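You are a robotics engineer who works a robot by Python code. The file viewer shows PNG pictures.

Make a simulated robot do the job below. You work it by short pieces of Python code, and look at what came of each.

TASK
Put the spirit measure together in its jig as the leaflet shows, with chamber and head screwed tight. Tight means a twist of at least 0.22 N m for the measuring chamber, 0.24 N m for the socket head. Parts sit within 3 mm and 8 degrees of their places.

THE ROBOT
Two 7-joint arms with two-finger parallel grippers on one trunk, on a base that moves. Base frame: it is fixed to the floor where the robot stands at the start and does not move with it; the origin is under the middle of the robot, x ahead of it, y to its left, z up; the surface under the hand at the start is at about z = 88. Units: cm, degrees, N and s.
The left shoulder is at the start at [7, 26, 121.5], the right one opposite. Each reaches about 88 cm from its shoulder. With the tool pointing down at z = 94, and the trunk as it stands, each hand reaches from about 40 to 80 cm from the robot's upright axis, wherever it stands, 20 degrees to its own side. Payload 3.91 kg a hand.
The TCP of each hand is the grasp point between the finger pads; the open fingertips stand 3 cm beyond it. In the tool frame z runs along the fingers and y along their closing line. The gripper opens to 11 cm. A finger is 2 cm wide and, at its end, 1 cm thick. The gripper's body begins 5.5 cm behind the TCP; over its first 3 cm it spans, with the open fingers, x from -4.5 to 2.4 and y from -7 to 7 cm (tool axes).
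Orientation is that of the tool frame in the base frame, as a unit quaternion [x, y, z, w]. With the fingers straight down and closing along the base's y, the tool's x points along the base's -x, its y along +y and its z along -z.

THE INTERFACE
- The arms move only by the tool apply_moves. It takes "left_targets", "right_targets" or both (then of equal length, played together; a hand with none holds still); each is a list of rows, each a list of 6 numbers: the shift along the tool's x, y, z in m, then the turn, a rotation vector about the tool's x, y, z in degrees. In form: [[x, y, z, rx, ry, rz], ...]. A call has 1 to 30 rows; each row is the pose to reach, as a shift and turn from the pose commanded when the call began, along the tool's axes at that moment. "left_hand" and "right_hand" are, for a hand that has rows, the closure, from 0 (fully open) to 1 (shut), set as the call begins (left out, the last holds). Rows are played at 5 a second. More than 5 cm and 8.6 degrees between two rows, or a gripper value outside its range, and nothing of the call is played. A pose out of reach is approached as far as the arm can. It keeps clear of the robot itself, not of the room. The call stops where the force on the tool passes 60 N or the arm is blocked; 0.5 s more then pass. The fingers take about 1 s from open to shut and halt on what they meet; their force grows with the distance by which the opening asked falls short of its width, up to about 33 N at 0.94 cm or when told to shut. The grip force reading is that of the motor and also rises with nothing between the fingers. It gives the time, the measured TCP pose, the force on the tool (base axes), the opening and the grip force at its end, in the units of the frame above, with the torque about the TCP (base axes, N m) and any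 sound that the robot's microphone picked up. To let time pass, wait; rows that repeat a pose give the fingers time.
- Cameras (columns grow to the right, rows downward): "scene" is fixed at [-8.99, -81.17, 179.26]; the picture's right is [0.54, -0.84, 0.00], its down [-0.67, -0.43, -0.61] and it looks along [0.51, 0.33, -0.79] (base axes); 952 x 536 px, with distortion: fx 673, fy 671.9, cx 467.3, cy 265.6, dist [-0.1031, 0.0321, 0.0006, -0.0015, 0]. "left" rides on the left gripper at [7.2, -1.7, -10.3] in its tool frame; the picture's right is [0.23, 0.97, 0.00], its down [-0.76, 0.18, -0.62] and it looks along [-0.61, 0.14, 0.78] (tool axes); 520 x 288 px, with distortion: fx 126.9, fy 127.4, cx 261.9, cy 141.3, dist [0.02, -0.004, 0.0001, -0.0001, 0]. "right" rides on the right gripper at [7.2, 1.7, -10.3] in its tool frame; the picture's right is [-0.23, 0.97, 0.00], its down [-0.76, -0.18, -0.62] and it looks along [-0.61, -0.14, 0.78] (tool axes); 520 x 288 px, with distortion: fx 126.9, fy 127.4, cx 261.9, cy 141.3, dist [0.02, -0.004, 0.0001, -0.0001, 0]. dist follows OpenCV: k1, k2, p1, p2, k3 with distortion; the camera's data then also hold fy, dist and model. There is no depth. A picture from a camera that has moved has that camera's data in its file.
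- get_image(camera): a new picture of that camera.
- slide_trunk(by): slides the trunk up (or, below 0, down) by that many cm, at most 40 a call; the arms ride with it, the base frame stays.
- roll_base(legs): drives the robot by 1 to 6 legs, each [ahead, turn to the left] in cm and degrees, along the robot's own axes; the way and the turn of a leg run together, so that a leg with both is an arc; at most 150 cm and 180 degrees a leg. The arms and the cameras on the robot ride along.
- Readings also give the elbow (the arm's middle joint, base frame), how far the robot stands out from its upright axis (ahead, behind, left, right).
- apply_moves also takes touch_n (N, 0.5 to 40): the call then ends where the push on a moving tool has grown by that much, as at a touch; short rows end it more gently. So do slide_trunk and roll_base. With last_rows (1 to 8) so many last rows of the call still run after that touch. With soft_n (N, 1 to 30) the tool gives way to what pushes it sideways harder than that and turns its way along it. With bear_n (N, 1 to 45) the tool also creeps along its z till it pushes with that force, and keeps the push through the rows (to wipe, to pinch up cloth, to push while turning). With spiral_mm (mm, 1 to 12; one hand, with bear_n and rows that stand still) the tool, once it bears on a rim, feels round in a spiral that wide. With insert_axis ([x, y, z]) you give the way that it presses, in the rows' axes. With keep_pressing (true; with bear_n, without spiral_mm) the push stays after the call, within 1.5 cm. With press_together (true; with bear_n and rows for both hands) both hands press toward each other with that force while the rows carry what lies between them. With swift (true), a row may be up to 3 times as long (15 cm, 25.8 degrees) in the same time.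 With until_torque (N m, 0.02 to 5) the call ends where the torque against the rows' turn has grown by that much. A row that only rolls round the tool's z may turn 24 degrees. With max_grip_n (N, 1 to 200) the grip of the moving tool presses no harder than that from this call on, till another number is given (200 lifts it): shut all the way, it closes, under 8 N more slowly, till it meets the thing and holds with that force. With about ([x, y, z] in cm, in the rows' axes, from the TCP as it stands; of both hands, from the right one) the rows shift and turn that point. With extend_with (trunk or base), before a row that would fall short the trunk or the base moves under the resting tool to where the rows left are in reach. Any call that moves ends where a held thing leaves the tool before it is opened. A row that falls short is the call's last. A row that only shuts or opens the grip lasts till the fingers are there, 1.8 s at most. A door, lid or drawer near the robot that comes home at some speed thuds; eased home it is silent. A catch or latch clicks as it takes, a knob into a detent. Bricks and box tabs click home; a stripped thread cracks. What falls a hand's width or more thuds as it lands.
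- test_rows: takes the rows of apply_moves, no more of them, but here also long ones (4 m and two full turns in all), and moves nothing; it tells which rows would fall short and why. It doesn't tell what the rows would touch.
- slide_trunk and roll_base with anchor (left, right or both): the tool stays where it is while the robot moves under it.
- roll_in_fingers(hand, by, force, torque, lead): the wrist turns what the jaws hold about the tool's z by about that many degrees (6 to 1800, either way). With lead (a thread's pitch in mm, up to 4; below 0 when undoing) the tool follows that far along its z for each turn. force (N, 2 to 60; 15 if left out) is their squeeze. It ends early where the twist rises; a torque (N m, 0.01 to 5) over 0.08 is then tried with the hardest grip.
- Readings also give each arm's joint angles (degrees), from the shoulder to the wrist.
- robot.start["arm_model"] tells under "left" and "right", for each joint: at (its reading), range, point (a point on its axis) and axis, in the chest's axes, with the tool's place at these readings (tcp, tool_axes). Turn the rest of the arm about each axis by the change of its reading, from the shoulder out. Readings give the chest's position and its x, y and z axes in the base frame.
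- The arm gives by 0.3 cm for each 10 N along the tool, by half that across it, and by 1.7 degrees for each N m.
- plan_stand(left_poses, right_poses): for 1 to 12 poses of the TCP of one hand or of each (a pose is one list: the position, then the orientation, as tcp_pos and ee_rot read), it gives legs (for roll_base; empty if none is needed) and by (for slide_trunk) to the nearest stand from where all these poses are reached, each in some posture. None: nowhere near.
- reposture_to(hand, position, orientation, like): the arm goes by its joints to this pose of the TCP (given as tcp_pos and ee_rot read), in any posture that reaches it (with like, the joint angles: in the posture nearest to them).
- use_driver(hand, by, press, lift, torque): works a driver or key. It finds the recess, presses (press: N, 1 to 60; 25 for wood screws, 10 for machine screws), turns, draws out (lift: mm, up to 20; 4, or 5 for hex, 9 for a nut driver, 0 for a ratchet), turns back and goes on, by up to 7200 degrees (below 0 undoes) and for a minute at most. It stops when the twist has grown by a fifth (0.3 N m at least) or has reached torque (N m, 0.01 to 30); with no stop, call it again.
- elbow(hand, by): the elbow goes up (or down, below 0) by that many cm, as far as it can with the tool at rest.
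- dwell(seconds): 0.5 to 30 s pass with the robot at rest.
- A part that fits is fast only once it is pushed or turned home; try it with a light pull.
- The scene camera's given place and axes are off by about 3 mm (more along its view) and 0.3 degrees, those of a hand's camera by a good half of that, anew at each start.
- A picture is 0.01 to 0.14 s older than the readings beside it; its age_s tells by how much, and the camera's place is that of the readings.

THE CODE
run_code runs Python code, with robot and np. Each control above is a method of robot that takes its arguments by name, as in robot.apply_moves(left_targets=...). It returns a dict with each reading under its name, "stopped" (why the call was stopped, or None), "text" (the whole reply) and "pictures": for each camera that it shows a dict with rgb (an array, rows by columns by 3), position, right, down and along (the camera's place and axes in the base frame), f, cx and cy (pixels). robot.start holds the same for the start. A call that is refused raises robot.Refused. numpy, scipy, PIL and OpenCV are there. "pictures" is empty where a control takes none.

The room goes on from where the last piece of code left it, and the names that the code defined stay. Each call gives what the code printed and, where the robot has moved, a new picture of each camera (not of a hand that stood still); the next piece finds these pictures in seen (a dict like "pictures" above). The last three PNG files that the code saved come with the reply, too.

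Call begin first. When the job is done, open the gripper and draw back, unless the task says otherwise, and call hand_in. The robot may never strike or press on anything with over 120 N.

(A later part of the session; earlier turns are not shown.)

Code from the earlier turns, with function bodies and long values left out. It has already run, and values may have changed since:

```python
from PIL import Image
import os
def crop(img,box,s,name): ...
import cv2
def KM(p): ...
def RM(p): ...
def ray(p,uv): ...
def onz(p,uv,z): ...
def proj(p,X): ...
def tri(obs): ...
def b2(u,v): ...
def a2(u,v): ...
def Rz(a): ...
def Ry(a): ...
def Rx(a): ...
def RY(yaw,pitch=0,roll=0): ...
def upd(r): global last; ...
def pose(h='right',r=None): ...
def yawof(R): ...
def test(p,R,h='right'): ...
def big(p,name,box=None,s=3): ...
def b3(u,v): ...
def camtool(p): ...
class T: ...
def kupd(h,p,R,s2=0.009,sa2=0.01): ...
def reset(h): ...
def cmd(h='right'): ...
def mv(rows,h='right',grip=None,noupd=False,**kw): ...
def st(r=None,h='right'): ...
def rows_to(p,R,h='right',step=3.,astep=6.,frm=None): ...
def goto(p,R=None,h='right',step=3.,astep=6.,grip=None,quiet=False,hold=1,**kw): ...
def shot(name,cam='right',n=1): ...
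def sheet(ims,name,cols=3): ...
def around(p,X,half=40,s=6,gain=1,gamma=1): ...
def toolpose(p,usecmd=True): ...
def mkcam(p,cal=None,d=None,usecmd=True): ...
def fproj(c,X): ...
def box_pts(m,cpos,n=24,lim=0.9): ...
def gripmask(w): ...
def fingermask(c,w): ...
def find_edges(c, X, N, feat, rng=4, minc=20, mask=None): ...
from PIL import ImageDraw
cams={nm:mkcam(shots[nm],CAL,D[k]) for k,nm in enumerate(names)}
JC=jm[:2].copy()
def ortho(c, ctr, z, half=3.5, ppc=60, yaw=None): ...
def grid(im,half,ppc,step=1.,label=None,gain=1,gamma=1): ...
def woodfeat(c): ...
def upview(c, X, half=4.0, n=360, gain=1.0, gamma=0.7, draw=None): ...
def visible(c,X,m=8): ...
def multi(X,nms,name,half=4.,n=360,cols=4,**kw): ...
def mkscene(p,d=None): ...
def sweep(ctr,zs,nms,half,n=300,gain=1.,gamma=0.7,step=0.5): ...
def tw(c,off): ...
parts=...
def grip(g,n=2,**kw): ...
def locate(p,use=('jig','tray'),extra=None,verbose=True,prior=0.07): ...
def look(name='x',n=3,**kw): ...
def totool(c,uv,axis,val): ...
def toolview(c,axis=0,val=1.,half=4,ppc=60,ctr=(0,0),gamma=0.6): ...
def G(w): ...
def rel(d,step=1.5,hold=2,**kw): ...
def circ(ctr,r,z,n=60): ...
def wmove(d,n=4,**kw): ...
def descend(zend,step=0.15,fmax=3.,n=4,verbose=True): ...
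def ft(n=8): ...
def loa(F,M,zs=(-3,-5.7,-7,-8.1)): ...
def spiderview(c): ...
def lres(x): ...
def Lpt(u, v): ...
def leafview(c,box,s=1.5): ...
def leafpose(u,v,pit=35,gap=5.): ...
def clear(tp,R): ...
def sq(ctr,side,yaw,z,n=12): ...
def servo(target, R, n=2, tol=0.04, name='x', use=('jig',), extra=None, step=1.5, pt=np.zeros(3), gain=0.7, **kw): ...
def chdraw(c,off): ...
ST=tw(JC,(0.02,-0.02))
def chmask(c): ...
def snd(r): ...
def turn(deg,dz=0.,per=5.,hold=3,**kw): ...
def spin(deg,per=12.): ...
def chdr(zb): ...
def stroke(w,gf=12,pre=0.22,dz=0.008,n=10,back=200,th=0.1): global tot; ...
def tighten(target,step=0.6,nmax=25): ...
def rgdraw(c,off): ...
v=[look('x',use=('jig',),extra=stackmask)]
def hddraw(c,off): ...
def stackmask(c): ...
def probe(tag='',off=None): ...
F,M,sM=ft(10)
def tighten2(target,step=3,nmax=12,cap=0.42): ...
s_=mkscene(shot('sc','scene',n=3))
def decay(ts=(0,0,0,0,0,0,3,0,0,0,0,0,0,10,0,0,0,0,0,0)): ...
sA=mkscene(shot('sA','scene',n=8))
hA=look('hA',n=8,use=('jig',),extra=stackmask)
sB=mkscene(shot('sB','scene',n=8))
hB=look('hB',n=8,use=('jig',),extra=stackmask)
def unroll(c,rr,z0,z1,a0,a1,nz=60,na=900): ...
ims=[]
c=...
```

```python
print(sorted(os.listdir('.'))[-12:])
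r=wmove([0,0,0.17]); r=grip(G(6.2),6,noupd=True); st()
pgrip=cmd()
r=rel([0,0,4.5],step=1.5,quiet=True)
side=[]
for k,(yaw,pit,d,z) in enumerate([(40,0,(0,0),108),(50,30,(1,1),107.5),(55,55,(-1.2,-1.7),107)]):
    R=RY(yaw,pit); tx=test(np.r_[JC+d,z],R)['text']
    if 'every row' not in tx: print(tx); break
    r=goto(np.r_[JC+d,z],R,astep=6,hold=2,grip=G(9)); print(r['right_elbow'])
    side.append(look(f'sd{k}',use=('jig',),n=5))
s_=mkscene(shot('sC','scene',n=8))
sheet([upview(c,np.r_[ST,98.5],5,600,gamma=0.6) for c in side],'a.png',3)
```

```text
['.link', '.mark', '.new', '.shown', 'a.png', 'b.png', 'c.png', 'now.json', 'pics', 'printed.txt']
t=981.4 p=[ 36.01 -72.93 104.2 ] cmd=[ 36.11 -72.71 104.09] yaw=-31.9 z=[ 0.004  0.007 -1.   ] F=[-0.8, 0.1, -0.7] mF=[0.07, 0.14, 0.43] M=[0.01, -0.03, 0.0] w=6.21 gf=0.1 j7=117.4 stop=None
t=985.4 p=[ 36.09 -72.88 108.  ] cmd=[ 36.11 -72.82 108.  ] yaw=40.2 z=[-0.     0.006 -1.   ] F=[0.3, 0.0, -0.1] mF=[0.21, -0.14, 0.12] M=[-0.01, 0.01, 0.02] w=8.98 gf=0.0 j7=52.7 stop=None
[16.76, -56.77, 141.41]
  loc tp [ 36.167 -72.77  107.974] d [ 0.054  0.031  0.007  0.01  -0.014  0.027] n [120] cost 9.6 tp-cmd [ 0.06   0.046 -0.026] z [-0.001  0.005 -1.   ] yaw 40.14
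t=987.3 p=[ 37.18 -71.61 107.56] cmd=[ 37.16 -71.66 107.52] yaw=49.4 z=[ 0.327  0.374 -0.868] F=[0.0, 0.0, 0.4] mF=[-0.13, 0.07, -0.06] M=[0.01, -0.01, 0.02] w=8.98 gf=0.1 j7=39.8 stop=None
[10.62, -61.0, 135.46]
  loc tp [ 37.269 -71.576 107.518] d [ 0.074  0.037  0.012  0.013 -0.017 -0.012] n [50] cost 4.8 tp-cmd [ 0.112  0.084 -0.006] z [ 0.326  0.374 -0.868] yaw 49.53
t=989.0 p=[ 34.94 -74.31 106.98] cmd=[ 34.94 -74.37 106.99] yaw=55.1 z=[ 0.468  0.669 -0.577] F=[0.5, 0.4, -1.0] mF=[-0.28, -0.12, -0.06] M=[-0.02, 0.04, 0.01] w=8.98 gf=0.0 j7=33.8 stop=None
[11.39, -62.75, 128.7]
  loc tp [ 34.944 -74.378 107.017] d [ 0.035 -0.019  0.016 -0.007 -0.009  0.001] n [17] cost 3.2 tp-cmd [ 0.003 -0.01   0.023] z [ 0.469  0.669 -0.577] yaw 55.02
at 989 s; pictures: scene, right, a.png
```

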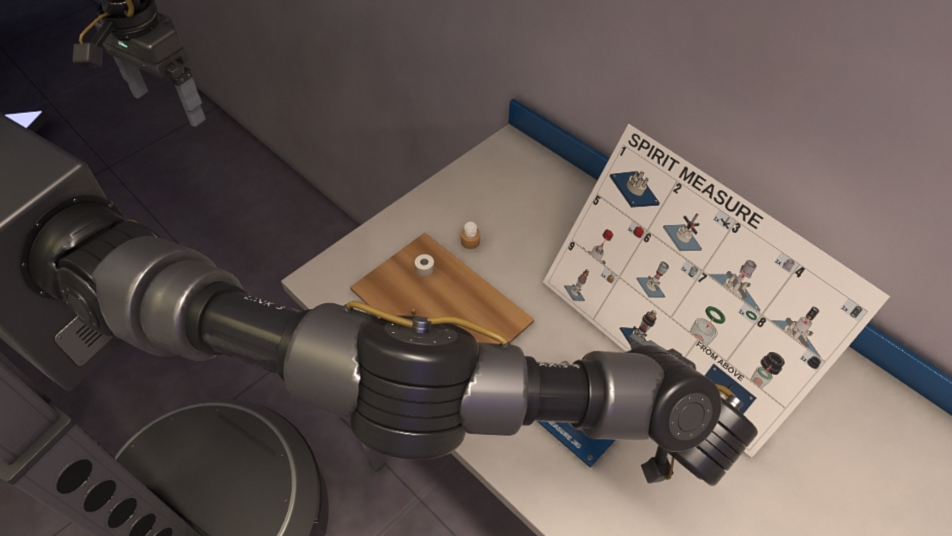

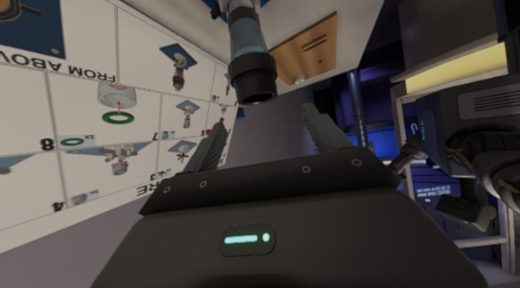

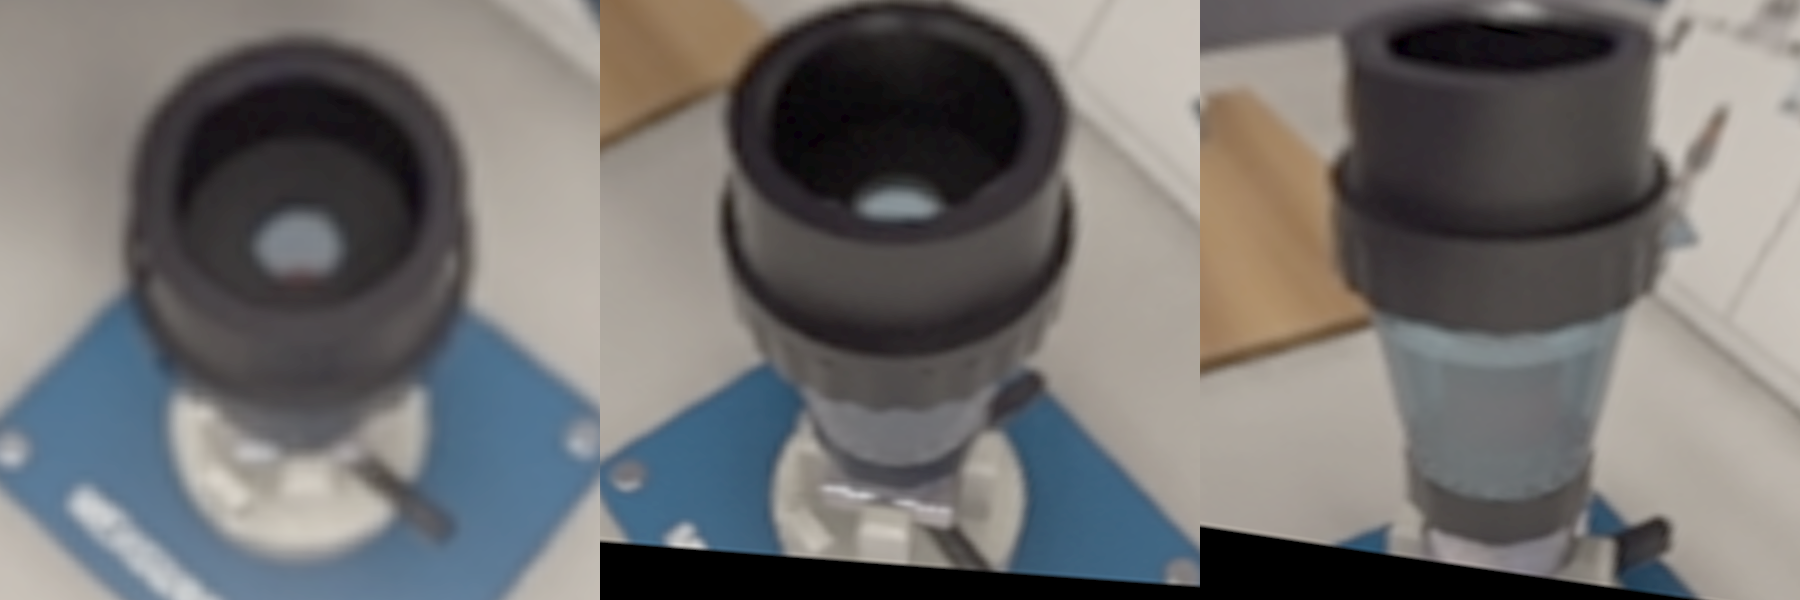

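```python
R=RY(20,60); tp=np.r_[JC+[-0.5,-0.2],106.3]
tx=test(tp,R)['text']; print(tx)
if 'every row' in tx:
    r=goto(tp,R,astep=5,hold=2); print(r['right_elbow'],r['right_joint angles'])
    cF=look('sdF',use=('jig',),n=6)
    def ur(c,name):
        im=unroll(c,2.2,98.3,100.4,110,250,160,1400); im=np.clip((im.astype(float)-np.median(im))*2+140,0,255).astype(np.uint8)
        im=Image.fromarray(im); d=ImageDraw.Draw(im)
        for a in range(110,251,10): d.line([(a-110)*10,0,(a-110)*10,8],fill=(255,0,0)); d.text(((a-110)*10+2,8),str(a),fill=(255,0,0))
        d.text((3,140),name,fill=(255,255,0)); return im
    sheet([ur(cF,'now'),ur(v[3],'after ring'),ur(cams['rim0'],'after release')],'a.png',1)
    upview(cF,np.r_[ST,98.5],5,800,gamma=0.6).save('b.png')
print(sorted(os.listdir('pics'))[-8:])
```

```text
every row is in reach
t=991.9 p=[ 35.72 -72.92 106.28] cmd=[ 35.66 -72.9  106.29] yaw=19.8 z=[ 0.815  0.294 -0.499] F=[-0.2, 0.8, 0.2] mF=[0.36, 0.02, 0.39] M=[0.01, -0.01, -0.01] w=8.98 gf=0.0 j7=65.1 stop=None
[-4.31, -61.96, 122.91] [83.2, 112.2, -89.7, 85.3, -32.4, 41.0, 65.1]
  loc tp [ 35.692 -72.892 106.299] d [0. 0. 0. 0. 0. 0.] n [0] cost 0.0 tp-cmd [0.03  0.009 0.004] z [ 0.813  0.297 -0.501] yaw 20.00
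['948_scene.json', '948_scene.png', '991_left.json', '991_left.png', '991_right.json', '991_right.png', '991_scene.json', '991_scene.png']
at 992 s; pictures: scene, right, a.png, b.png
```

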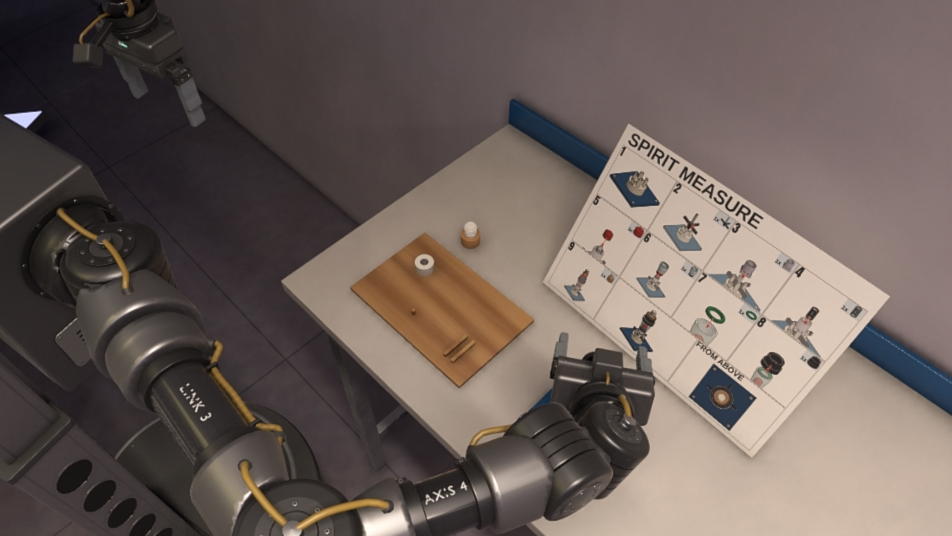

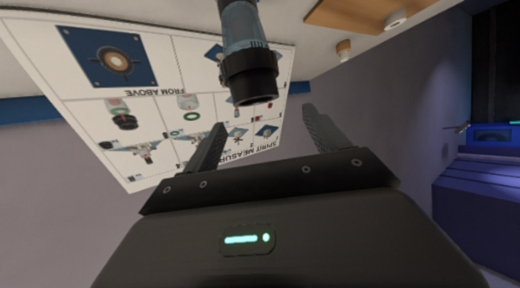

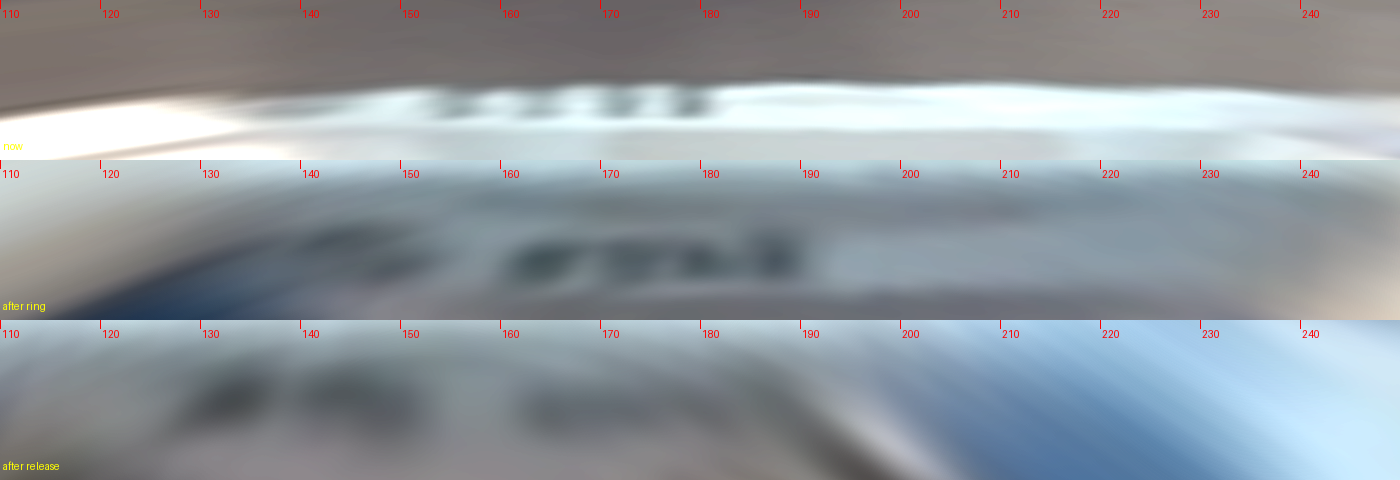

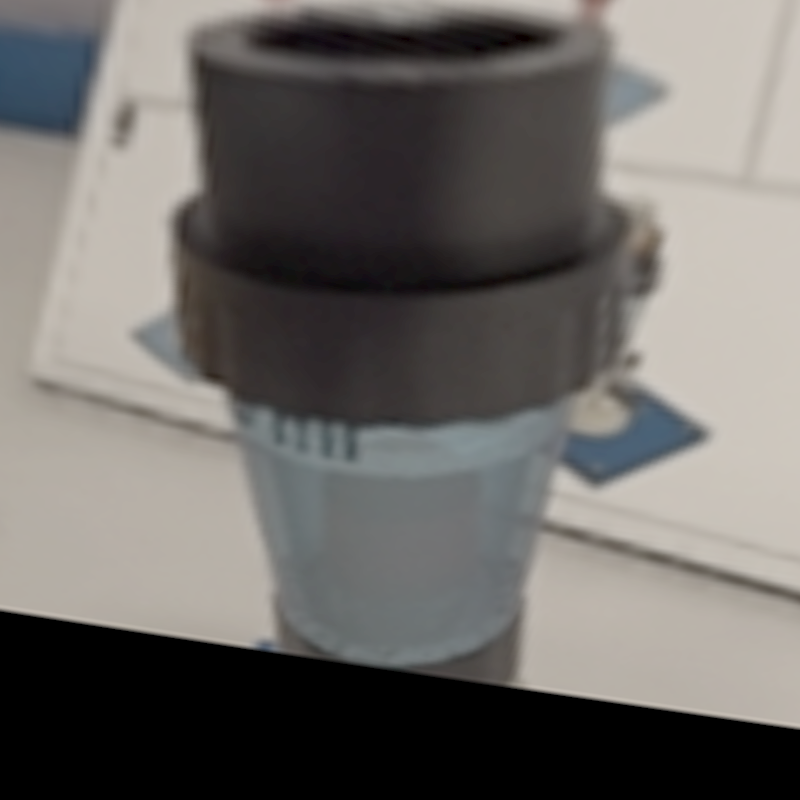

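```python
r=goto(np.r_[JC,109],RY(40,20),astep=5,quiet=True)
r=goto(np.r_[36.12,-72.73,108.5],RY(88.4),astep=7,grip=G(6.4),hold=2); print(r['right_elbow'],r['right_joint angles'])
r=goto(np.r_[36.12,-72.73,104.3],RY(88.4),step=1,touch_n=3,hold=2)
c=servo(np.r_[ST,101.25],RY(88.4),n=2,pt=np.array([0,0,3.]),extra=stackmask)
F0,M0,_=ft(20); print('zero',F0,M0)
r=grip(1.0,8,max_grip_n=22,noupd=True); st()
r=wmove([0,0,-0.2]); st()
hist=[]; ang=0
def creep(deg,rate=0.5):
    # slow turn, rate deg/s; returns torques read along the way
    global ang
    out=[]
    n=int(round(deg/1.0))
    for i in range(n):
        k=int(round(5/rate))
        r=mv([[0,0,0,0,0,(j+1)/k] for j in range(k)],noupd=True); ang+=1
        out.append(r['right_moment'][2])
        if snd(r): print(snd(r)); break
        if out[-1]>0.5: break
    return out
def settle(n=60):
    o=[]
    for i in range(n):
        r=upd(robot.dwell(seconds=0.5)); o.append(r['right_moment'][2])
        if snd(r): print(snd(r))
    o=np.array(o); print('  ang',ang,'yaw %.2f'%yawof(pose()[1]),'means of 5:',o.reshape(-1,5).mean(1).round(3),'last half %.3f'%o[n//2:].mean(),'w',r['right_grip_width'],r['right_mean force']); hist.append((ang,o)); return o
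print(creep(5,0.5)); o=settle(70)
```

```text
t=996.8 p=[ 36.16 -72.64 108.31] cmd=[ 36.13 -72.71 108.45] yaw=88.5 z=[ 0.     0.003 -1.   ] F=[-1.1, 0.1, -0.6] mF=[-0.04, -0.14, -0.34] M=[-0.01, 0.03, -0.01] w=6.45 gf=0.0 j7=2.1 stop=None
[16.47, -57.34, 140.89] [-18.3, 125.7, -18.1, 78.1, -57.0, 40.9, 2.1]
t=999.0 p=[ 36.1  -72.7  104.29] cmd=[ 36.12 -72.72 104.3 ] yaw=88.5 z=[ 0.     0.006 -1.   ] F=[0.1, -0.2, -0.1] mF=[0.23, 0.03, 0.24] M=[0.0, -0.01, 0.0] w=6.45 gf=0.1 j7=4.1 stop=None
  servo err [ 0.004 -0.068 -0.027] [-0.123  0.019 -0.18 ] tp [ 36.151 -72.656 104.277]
  servo err [ 0.048  0.095 -0.043] [-0.127  0.035 -0.225] tp [ 36.107 -72.819 104.293]
  servo err [ 0.019 -0.028  0.002] [-0.072  0.062 -0.122] tp [ 36.134 -72.693 104.248]
zero [ 0.042 -0.046 -0.001] [-0.007 -0.003  0.008]
t=1013.2 p=[ 36.14 -72.8  104.25] cmd=[ 36.15 -72.7  104.25] yaw=88.5 z=[ 0.     0.006 -1.   ] F=[-1.2, 0.6, -0.5] mF=[-0.48, 0.76, -0.15] M=[0.12, 0.12, -0.02] w=4.42 gf=19.2 j7=3.9 stop=None
t=1014.1 p=[ 36.18 -72.74 104.21] cmd=[ 36.15 -72.7  104.05] yaw=88.5 z=[ 0.  0. -1.] F=[-2.3, -0.3, 2.6] mF=[-1.4, 0.4, 3.07] M=[0.04, 0.16, 0.03] w=4.42 gf=19.1 j7=4.2 stop=None
[0.03, 0.13, 0.21, 0.21, 0.31]
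  ang 5 yaw 83.51 means of 5: [0.216 0.184 0.158 0.158 0.13  0.136 0.1   0.106 0.114 0.116 0.104 0.102 0.112 0.116] last half 0.110 w 4.42 [0.21, 0.61, 2.95]
at 1061 s; pictures: scene, right
```

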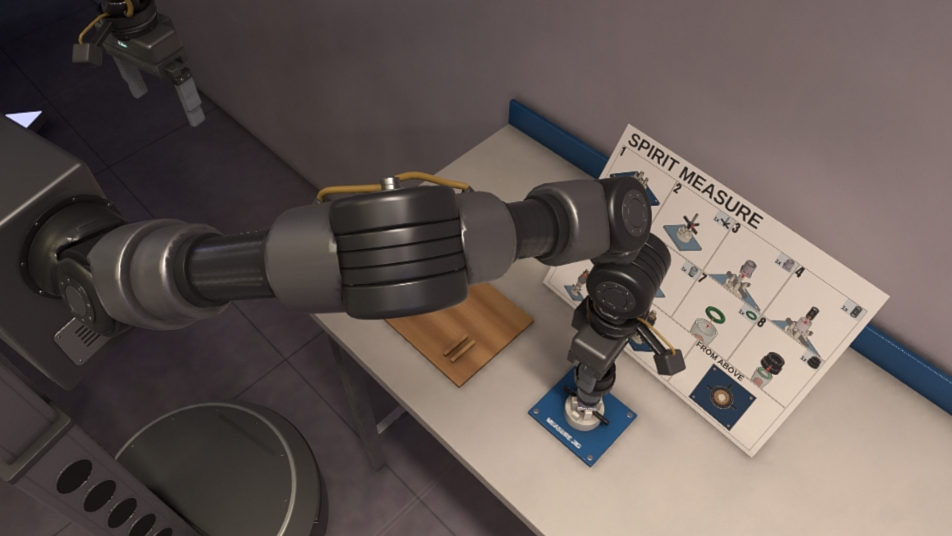

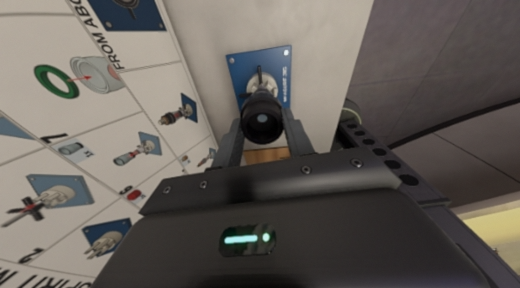

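```python
print(creep(10,0.5)); o=settle(70)
```

```text
[0.19, 0.25, 0.3, 0.27, 0.25, 0.26, 0.26, 0.29, 0.26, 0.3]
  ang 15 yaw 73.74 means of 5: [0.228 0.18  0.158 0.174 0.152 0.15  0.158 0.14  0.142 0.148 0.136 0.148 0.12  0.134] last half 0.138 w 4.42 [0.05, 0.38, 3.18]
at 1118 s; pictures: scene, right
```

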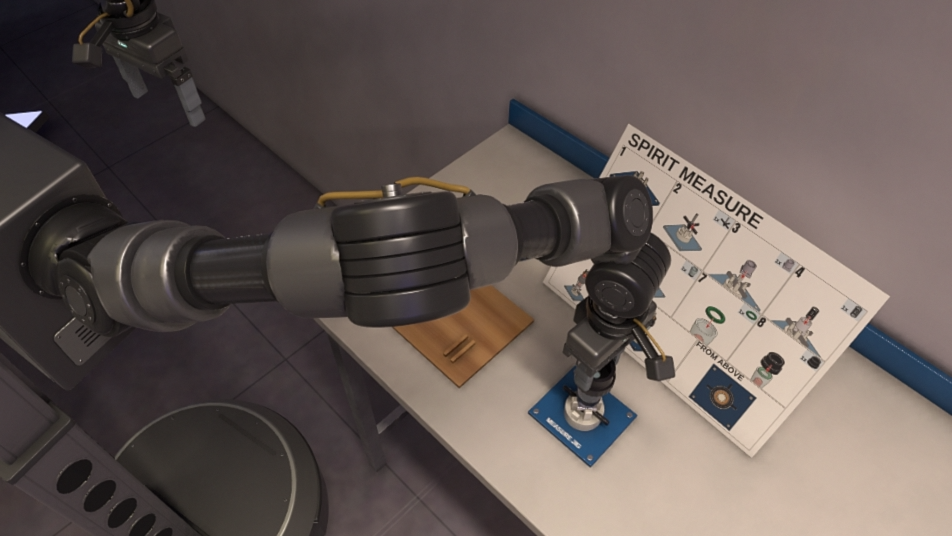

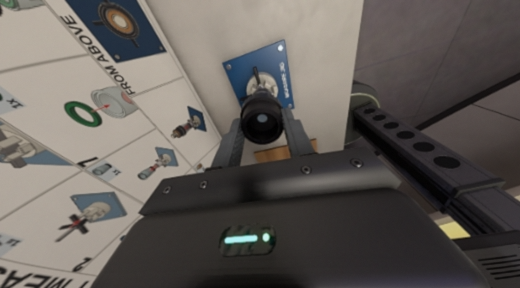

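```python
print(creep(15,0.5)); o=settle(70)
print(creep(15,0.5)); o=settle(70)
```

```text
[0.27, 0.22, 0.25, 0.3, 0.31, 0.38, 0.3, 0.36, 0.32, 0.32, 0.32, 0.31, 0.27, 0.38, 0.34]
  ang 30 yaw 58.67 means of 5: [0.288 0.218 0.19  0.192 0.182 0.188 0.164 0.178 0.184 0.166 0.166 0.176 0.156 0.164] last half 0.170 w 4.42 [-0.99, 0.75, 3.13]
[0.21, 0.3, 0.33, 0.3, 0.32, 0.42, 0.4, 0.38, 0.38, 0.42, 0.4, 0.44, 0.43, 0.39, 0.52]
  ang 45 yaw 43.54 means of 5: [0.354 0.268 0.256 0.222 0.21  0.208 0.198 0.214 0.206 0.218 0.182 0.194 0.192 0.202] last half 0.201 w 4.42 [-0.09, -0.19, 4.79]
at 1253 s; pictures: scene, right
```

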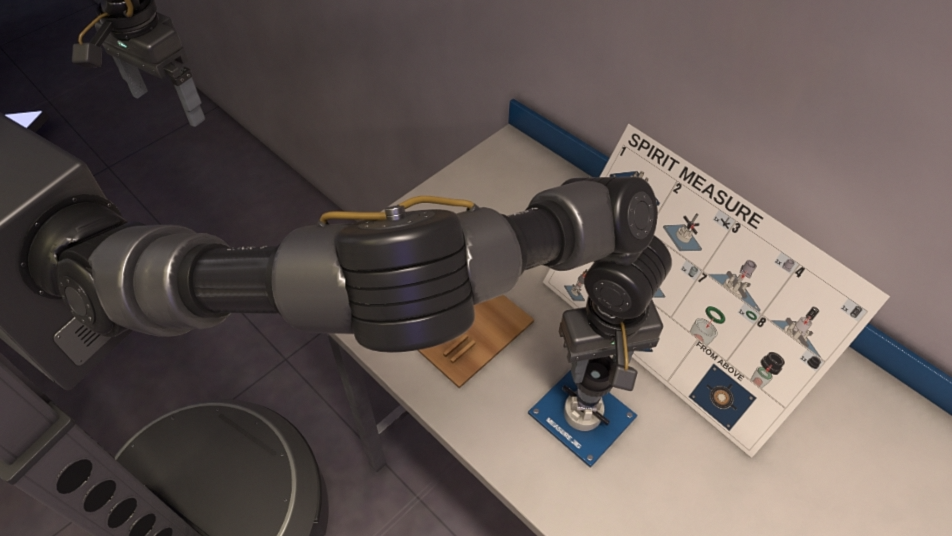

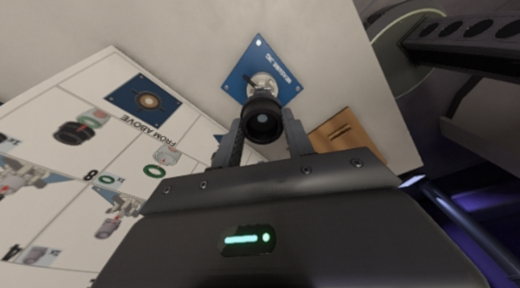

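```python
def creep2(deg,lim=0.37,maxit=400):
    global ang
    a0=ang; m=0.2; peak=0; rec=[]
    for it in range(maxit):
        if ang-a0>=deg: break
        if m<lim:
            r=mv([[0,0,0,0,0,0.5*(j+1)/5] for j in range(5)],noupd=True); ang+=0.5
        else: r=upd(robot.dwell(seconds=0.5))
        m=r['right_moment'][2]; peak=max(peak,m); rec.append(m)
        if snd(r) or r['stopped']: print(snd(r),r['stopped']); break
    print('went',ang-a0,'its',it,'mean %.3f'%np.mean(rec),'peak',peak,'clock',r['clock'])
creep2(20); o=settle(70)
```

```text
went 20.0 its 94 mean 0.372 peak 0.53 clock 1326.2
  ang 65.0 yaw 23.77 means of 5: [0.318 0.302 0.292 0.278 0.256 0.256 0.248 0.244 0.248 0.252 0.262 0.248 0.258 0.252] last half 0.252 w 4.42 [-0.74, 0.52, 2.75]
at 1362 s; pictures: scene, right
```

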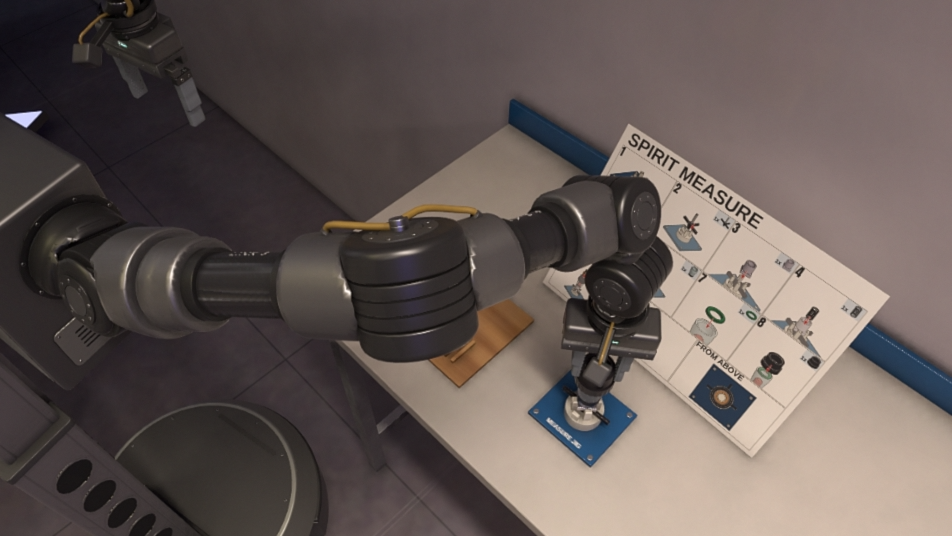

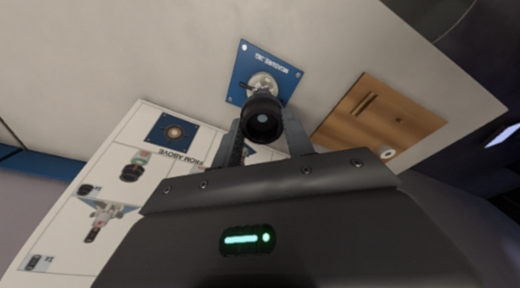

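```python
creep2(20,lim=0.385,maxit=300); o=settle(70)
c=look('x',use=('jig',),extra=stackmask)
s_=mkscene(shot('sc','scene',n=3))
sheet([upview(c,np.r_[ST,101],4,600,gamma=0.5),upview(s_,np.r_[ST,97],7,600)],'a.png',2)
```

```text
went 4.0 its 299 mean 0.458 peak 0.54 clock 1519.8
  ang 69.0 yaw 20.15 means of 5: [0.508 0.498 0.504 0.498 0.486 0.484 0.498 0.504 0.47  0.486 0.484 0.462 0.456 0.472] last half 0.476 w 4.43 [-0.01, 0.1, 2.41]
  loc tp [ 36.147 -72.692 104.231] d [0.004 0.028 0.073 0.011 0.    0.   ] n [109] cost 5.0 tp-cmd [-0.005  0.013  0.182] z [ 0.002 -0.    -1.   ] yaw 20.21
at 1556 s; pictures: scene, right, a.png
```

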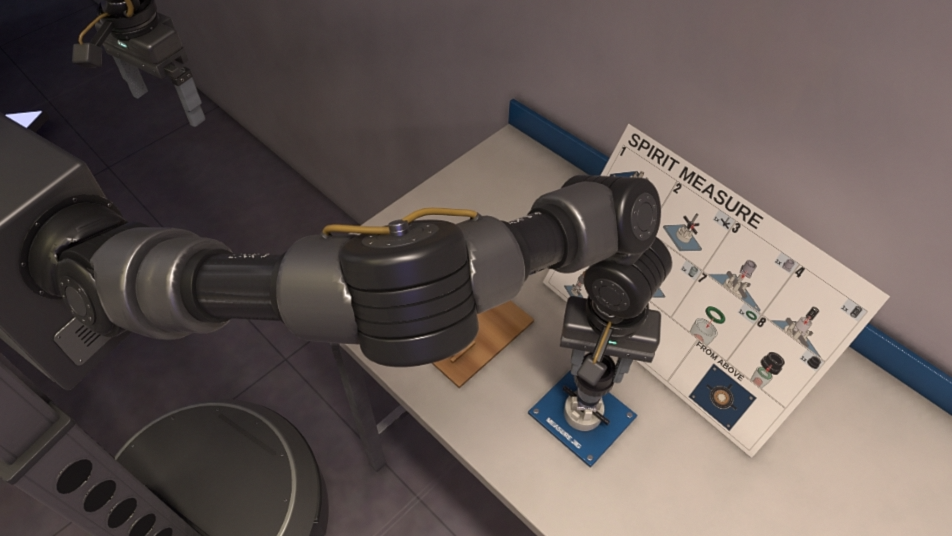

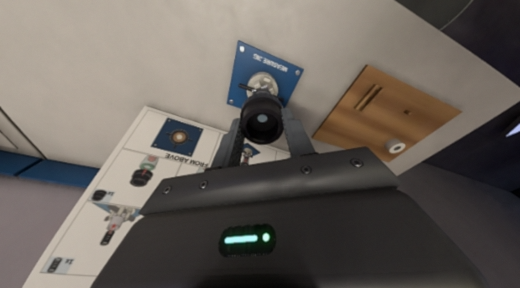

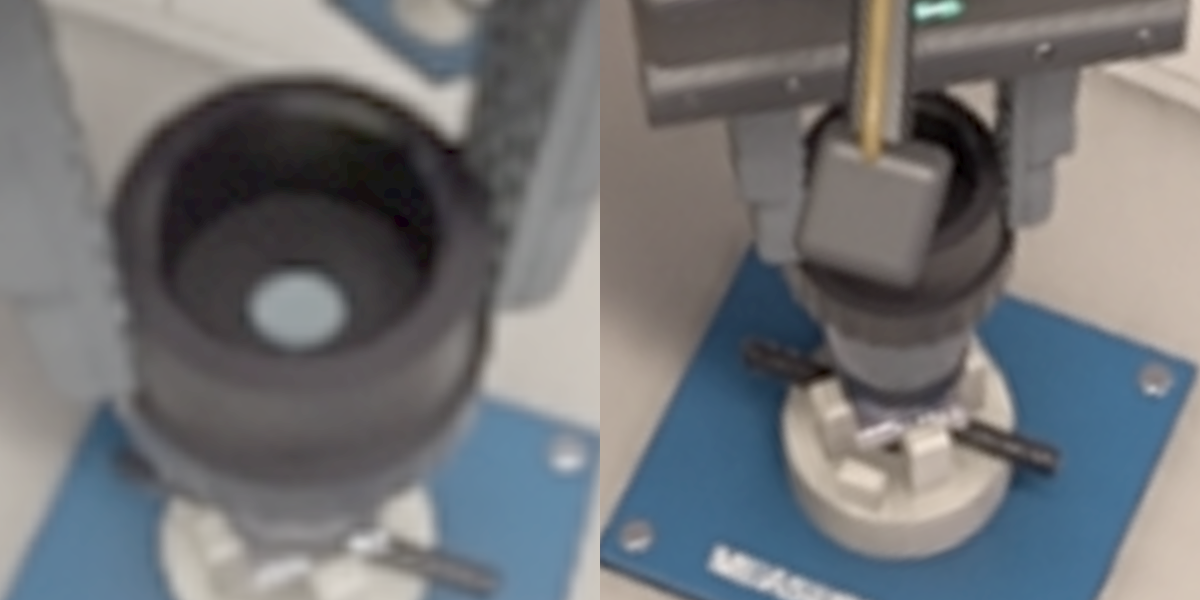

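```python
r=mv([[0,0,-0.0012,0,0,-0.6]]*3,noupd=True); st()
r=grip(G(6.4),7,noupd=True); st()
r=rel([0,0,4.5],step=1.5,quiet=True)
topv=[]
for k,(yaw,pit,d,z) in enumerate([(-10,0,(0,0),108),(-10,0,(5,-1),108),(77,0,(0,0),108),(77,0,(1,5),108),(77,35,(0.5,1),107.5)]):
    r=goto(np.r_[JC+d,z],RY(yaw,pit),astep=8,hold=2,quiet=True,grip=G(8))
    topv.append(look(f'top{k}',use=('jig',),extra=stackmask))
r=goto(np.r_[JC+[-1.2,-1.7],107],RY(55,55),astep=6,hold=2,quiet=True)
r=goto(np.r_[JC+[-0.5,-0.2],106.3],RY(20,60),astep=5,hold=2)
cG=look('sdG',use=('jig',),n=6)
sheet([ur(cG,'now'),ur(cF,'before')],'a.png',1)
dr=[circ(ST,2.25,102.85),circ(ST,1.7,102.85),circ(ST,0.65,100.85),circ(ST,2.6,99.4)]
sheet([upview(c,np.r_[ST,102],3.5,520,gamma=0.5,draw=dr) for c in topv]+[upview(cG,np.r_[ST,100],5,520,gamma=0.5,draw=dr)],'b.png',3)
r=goto(np.r_[JC,109],RY(40,20),astep=5,quiet=True)
r=goto([40,-62,110],RY(40),astep=5); print(r['right_elbow'],r['right_joint angles'])
```

```text
t=1556.2 p=[ 36.12 -72.82 104.19] cmd=[ 36.15 -72.7  104.17] yaw=20.5 z=[ 0.002  0.    -1.   ] F=[-0.5, 0.3, 1.0] mF=[0.23, 0.73, 1.16] M=[0.01, 0.0, 0.35] w=4.43 gf=20.4 j7=64.3 stop=None
t=1558.2 p=[ 36.14 -72.79 104.13] cmd=[ 36.15 -72.7  104.17] yaw=19.9 z=[ 0.002  0.    -1.   ] F=[0.1, -0.5, 0.0] mF=[-0.07, 0.06, 0.06] M=[-0.02, 0.02, 0.04] w=6.44 gf=0.0 j7=64.7 stop=None
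  loc tp [ 36.185 -72.638 108.018] d [ 0.02   0.035 -0.023  0.005 -0.004  0.005] n [116] cost 6.9 tp-cmd [ 0.038  0.019 -0.029] z [ 0.001 -0.    -1.   ] yaw -9.98
  loc tp [ 41.154 -73.775 107.858] d [ 0.002 -0.017 -0.121 -0.001 -0.018  0.044] n [93] cost 9.4 tp-cmd [ 0.002 -0.041 -0.127] z [ 0.001 -0.    -1.   ] yaw -9.92
  loc tp [ 36.183 -72.615 108.094] d [ 0.005  0.055 -0.012  0.018 -0.001 -0.006] n [111] cost 12.8 tp-cmd [0.005 0.077 0.053] z [ 0.002  0.002 -1.   ] yaw 76.93
  loc tp [ 37.183 -67.801 107.992] d [ 0.02  -0.039 -0.09   0.008 -0.01  -0.018] n [86] cost 17.1 tp-cmd [ 0.033 -0.074 -0.051] z [ 0.002  0.002 -1.   ] yaw 76.81
  loc tp [ 36.599 -71.659 107.533] d [-0.032 -0.017 -0.003 -0.005  0.007  0.007] n [40] cost 1.0 tp-cmd [-0.065  0.018  0.028] z [ 0.128  0.557 -0.821] yaw 77.03
t=1572.4 p=[ 35.59 -72.91 106.38] cmd=[ 35.63 -72.9  106.32] yaw=19.6 z=[ 0.815  0.289 -0.502] F=[0.4, 0.1, -0.5] mF=[-0.06, -0.03, -0.07] M=[0.02, 0.01, -0.01] w=8.03 gf=0.0 j7=64.6 stop=None
  loc tp [ 35.613 -72.911 106.36 ] d [0. 0. 0. 0. 0. 0.] n [0] cost 0.0 tp-cmd [-0.017 -0.014  0.043] z [ 0.814  0.291 -0.502] yaw 19.72
t=1576.6 p=[ 40.08 -61.98 109.9 ] cmd=[ 40.02 -62.   109.98] yaw=39.8 z=[-0.001  0.002 -1.   ] F=[0.3, 0.3, 0.4] mF=None M=[-0.01, 0.0, 0.0] w=8.03 gf=0.0 j7=65.9 stop=None
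[16.32, -57.15, 141.14] [-17.1, 124.4, 1.6, 93.8, -68.8, 31.5, 65.9]
at 1577 s; pictures: scene, right, a.png, b.png
```

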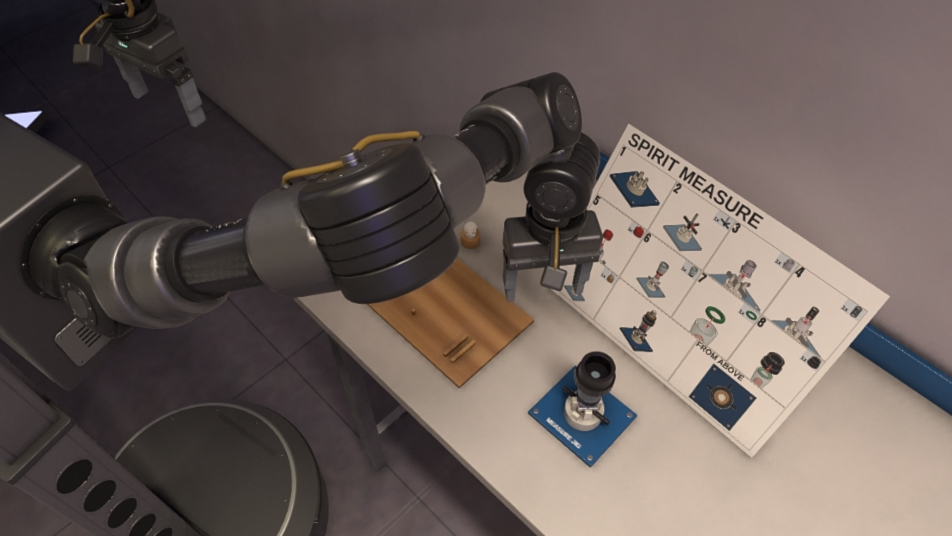

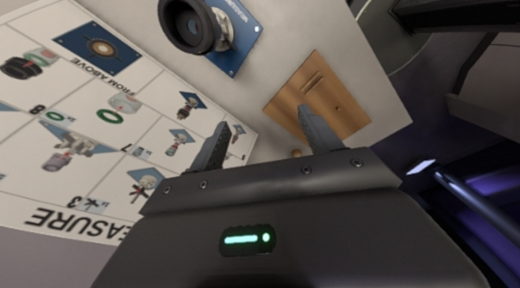

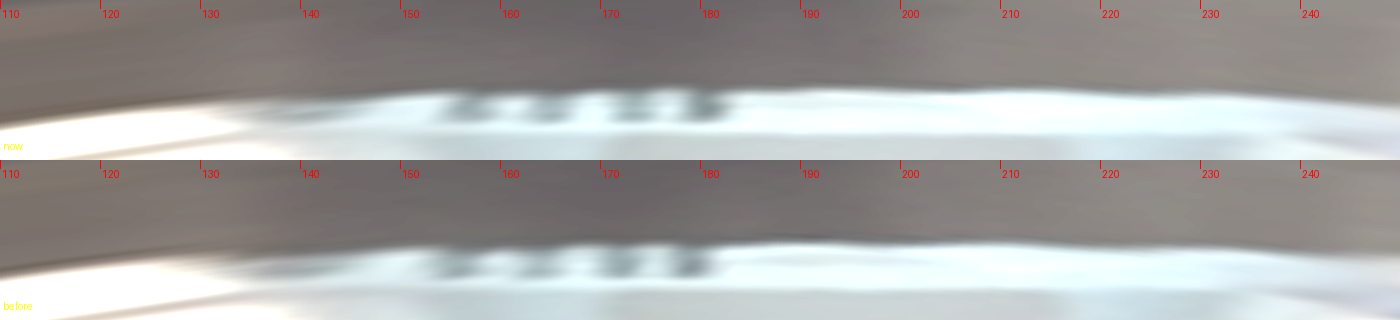

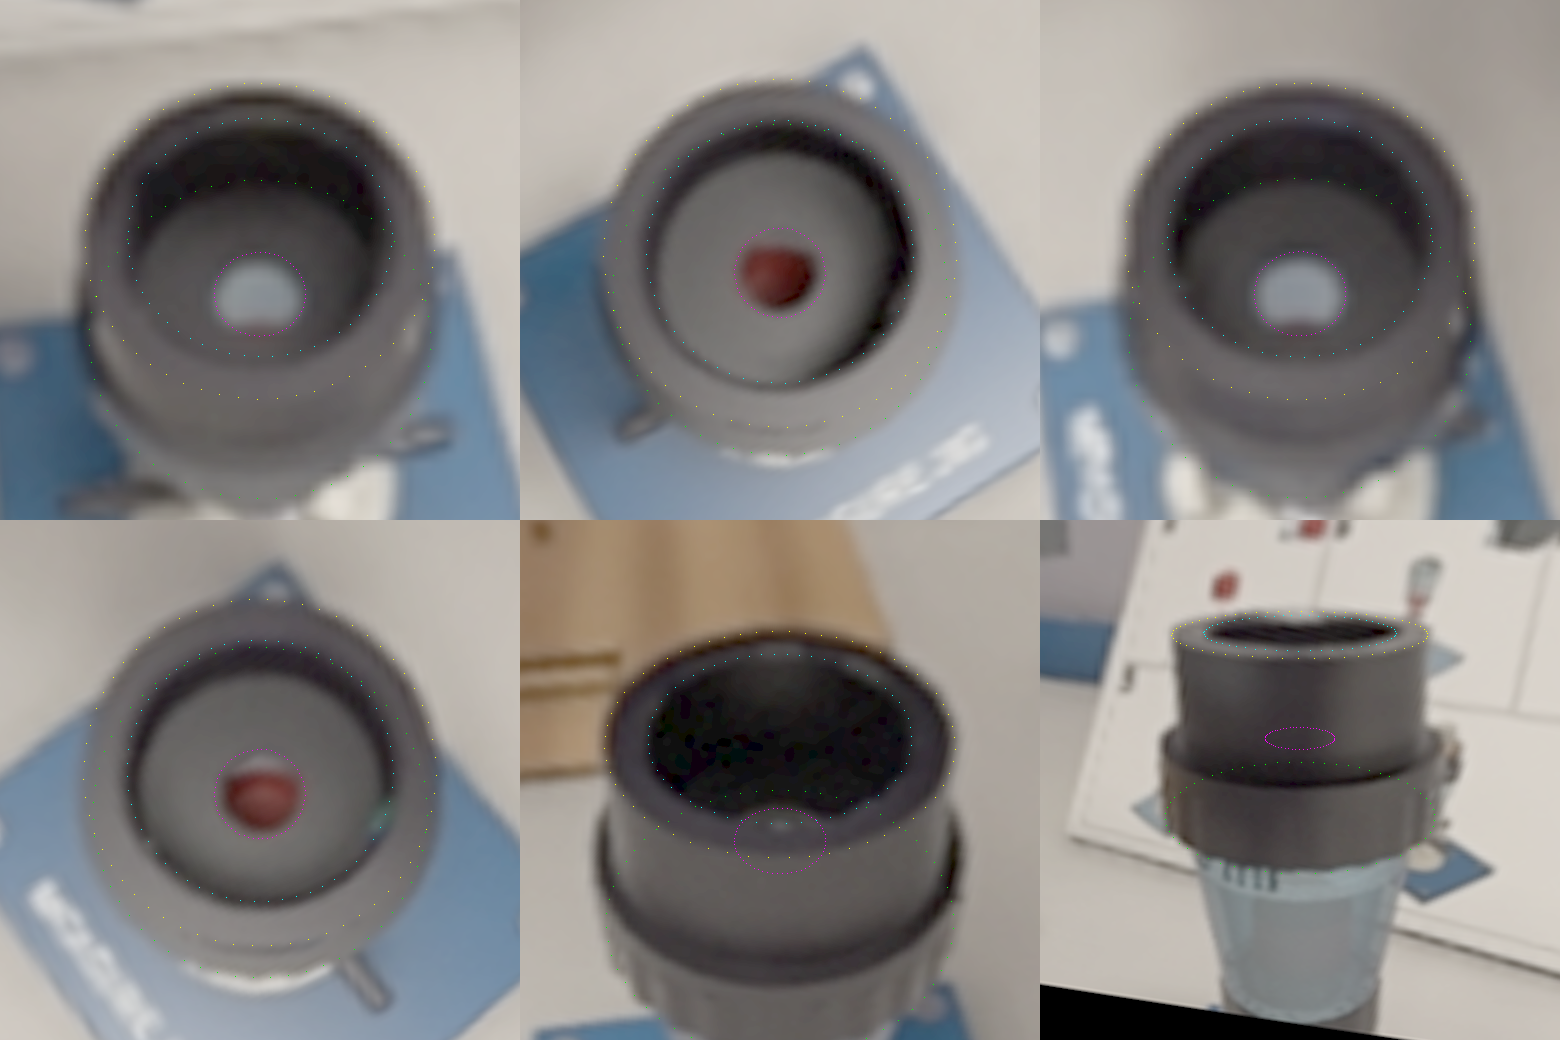

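```python
CK=parts['cork']
ckv=[]
for k,(yaw,pit,d,z) in enumerate([(0,0,(0,0),98.5),(80,0,(0,0),98.5),(80,30,(0,1),98),(140,0,(0,0),98.5),(40,0,(3,2),98.5)]):
    tx=test(np.r_[CK+d,z],RY(yaw,pit))['text']
    if 'every row' not in tx: print(tx); continue
    if k==0: r=goto(np.r_[CK+d,105],RY(yaw,pit),quiet=True,grip=G(5),hold=0)
    r=goto(np.r_[CK+d,z],RY(yaw,pit),astep=8,hold=2)
    ckv.append(look(f'ck{k}',use=('tray',)))
dr=[circ(CK,1.6,88.0),circ(CK,1.6,90.2),circ(CK,1.05,92.5)]
sheet([upview(c,np.r_[CK,90.3],3.3,520,draw=dr) for c in ckv]+[upview(cams['S0'],np.r_[CK,90.3],3.3,520,draw=dr)],'a.png',3)
sheet(sweep(CK,[90.0,90.3,92.3,92.6,92.9,93.2],ckv,2.2,n=440),'b.png',3)
```

```text
t=1580.9 p=[ 55.18 -41.13  98.6 ] cmd=[ 55.2  -41.11  98.53] yaw=0.2 z=[ 0.002 -0.002 -1.   ] F=[-0.9, 0.7, 0.6] mF=[0.49, 0.06, -0.12] M=[0.02, -0.01, -0.03] w=5.04 gf=0.0 j7=139.7 stop=None
  loc tp [ 55.108 -41.074  98.532] d [-0.097  0.011  0.019 -0.001  0.019 -0.   ] n [66] cost 5.2 tp-cmd [-0.09   0.038  0.003] z [ 0.003 -0.001 -1.   ] yaw 0.16
t=1583.6 p=[ 55.24 -41.09  98.52] cmd=[ 55.22 -41.1   98.51] yaw=79.9 z=[ 0.001 -0.002 -1.   ] F=[-0.2, 0.2, 0.4] mF=[0.13, 0.1, -0.33] M=[0.02, 0.0, -0.01] w=5.04 gf=0.1 j7=61.9 stop=None
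  loc tp [ 55.216 -41.005  98.448] d [-0.002  0.078 -0.059  0.007 -0.021 -0.029] n [63] cost 5.3 tp-cmd [ 0.     0.095 -0.059] z [ 0.001 -0.001 -1.   ] yaw 79.91
t=1585.9 p=[ 55.1  -40.29  98.08] cmd=[ 55.18 -40.15  98.02] yaw=79.9 z=[ 0.089  0.493 -0.866] F=[-0.6, 0.6, -0.3] mF=[0.15, 0.04, 0.16] M=[-0.03, 0.01, 0.0] w=5.04 gf=0.0 j7=55.9 stop=None
  loc tp [ 55.128 -40.1    98.045] d [ 0.021  0.102 -0.007  0.022 -0.021 -0.003] n [68] cost 4.7 tp-cmd [-0.049  0.054  0.024] z [ 0.086  0.492 -0.866] yaw 80.00
t=1588.1 p=[ 55.26 -41.03  98.49] cmd=[ 55.22 -41.08  98.5 ] yaw=140.2 z=[ 0.001  0.004 -1.   ] F=[0.5, 0.3, 0.0] mF=[0.24, 0.02, 0.15] M=[-0.02, -0.03, 0.0] w=5.04 gf=0.0 j7=2.1 stop=None
  loc tp [ 55.205 -41.032  98.494] d [ 0.009  0.074 -0.008  0.021  0.016 -0.011] n [91] cost 6.5 tp-cmd [-0.016  0.052 -0.003] z [ 0.002  0.003 -1.   ] yaw 140.28
t=1591.2 p=[ 58.28 -39.16  98.49] cmd=[ 58.23 -39.13  98.5 ] yaw=39.7 z=[-0.002 -0.001 -1.   ] F=[0.5, 0.0, -0.6] mF=[-0.04, 0.13, -0.51] M=[0.01, -0.04, 0.02] w=5.04 gf=0.1 j7=95.8 stop=None
  loc tp [ 58.176 -39.107  98.548] d [-0.048  0.051  0.021  0.009  0.015 -0.024] n [42] cost 3.5 tp-cmd [-0.056  0.019  0.052] z [-0.002 -0.004 -1.   ] yaw 39.69
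at 1591 s; pictures: scene, right, a.png, b.png
```

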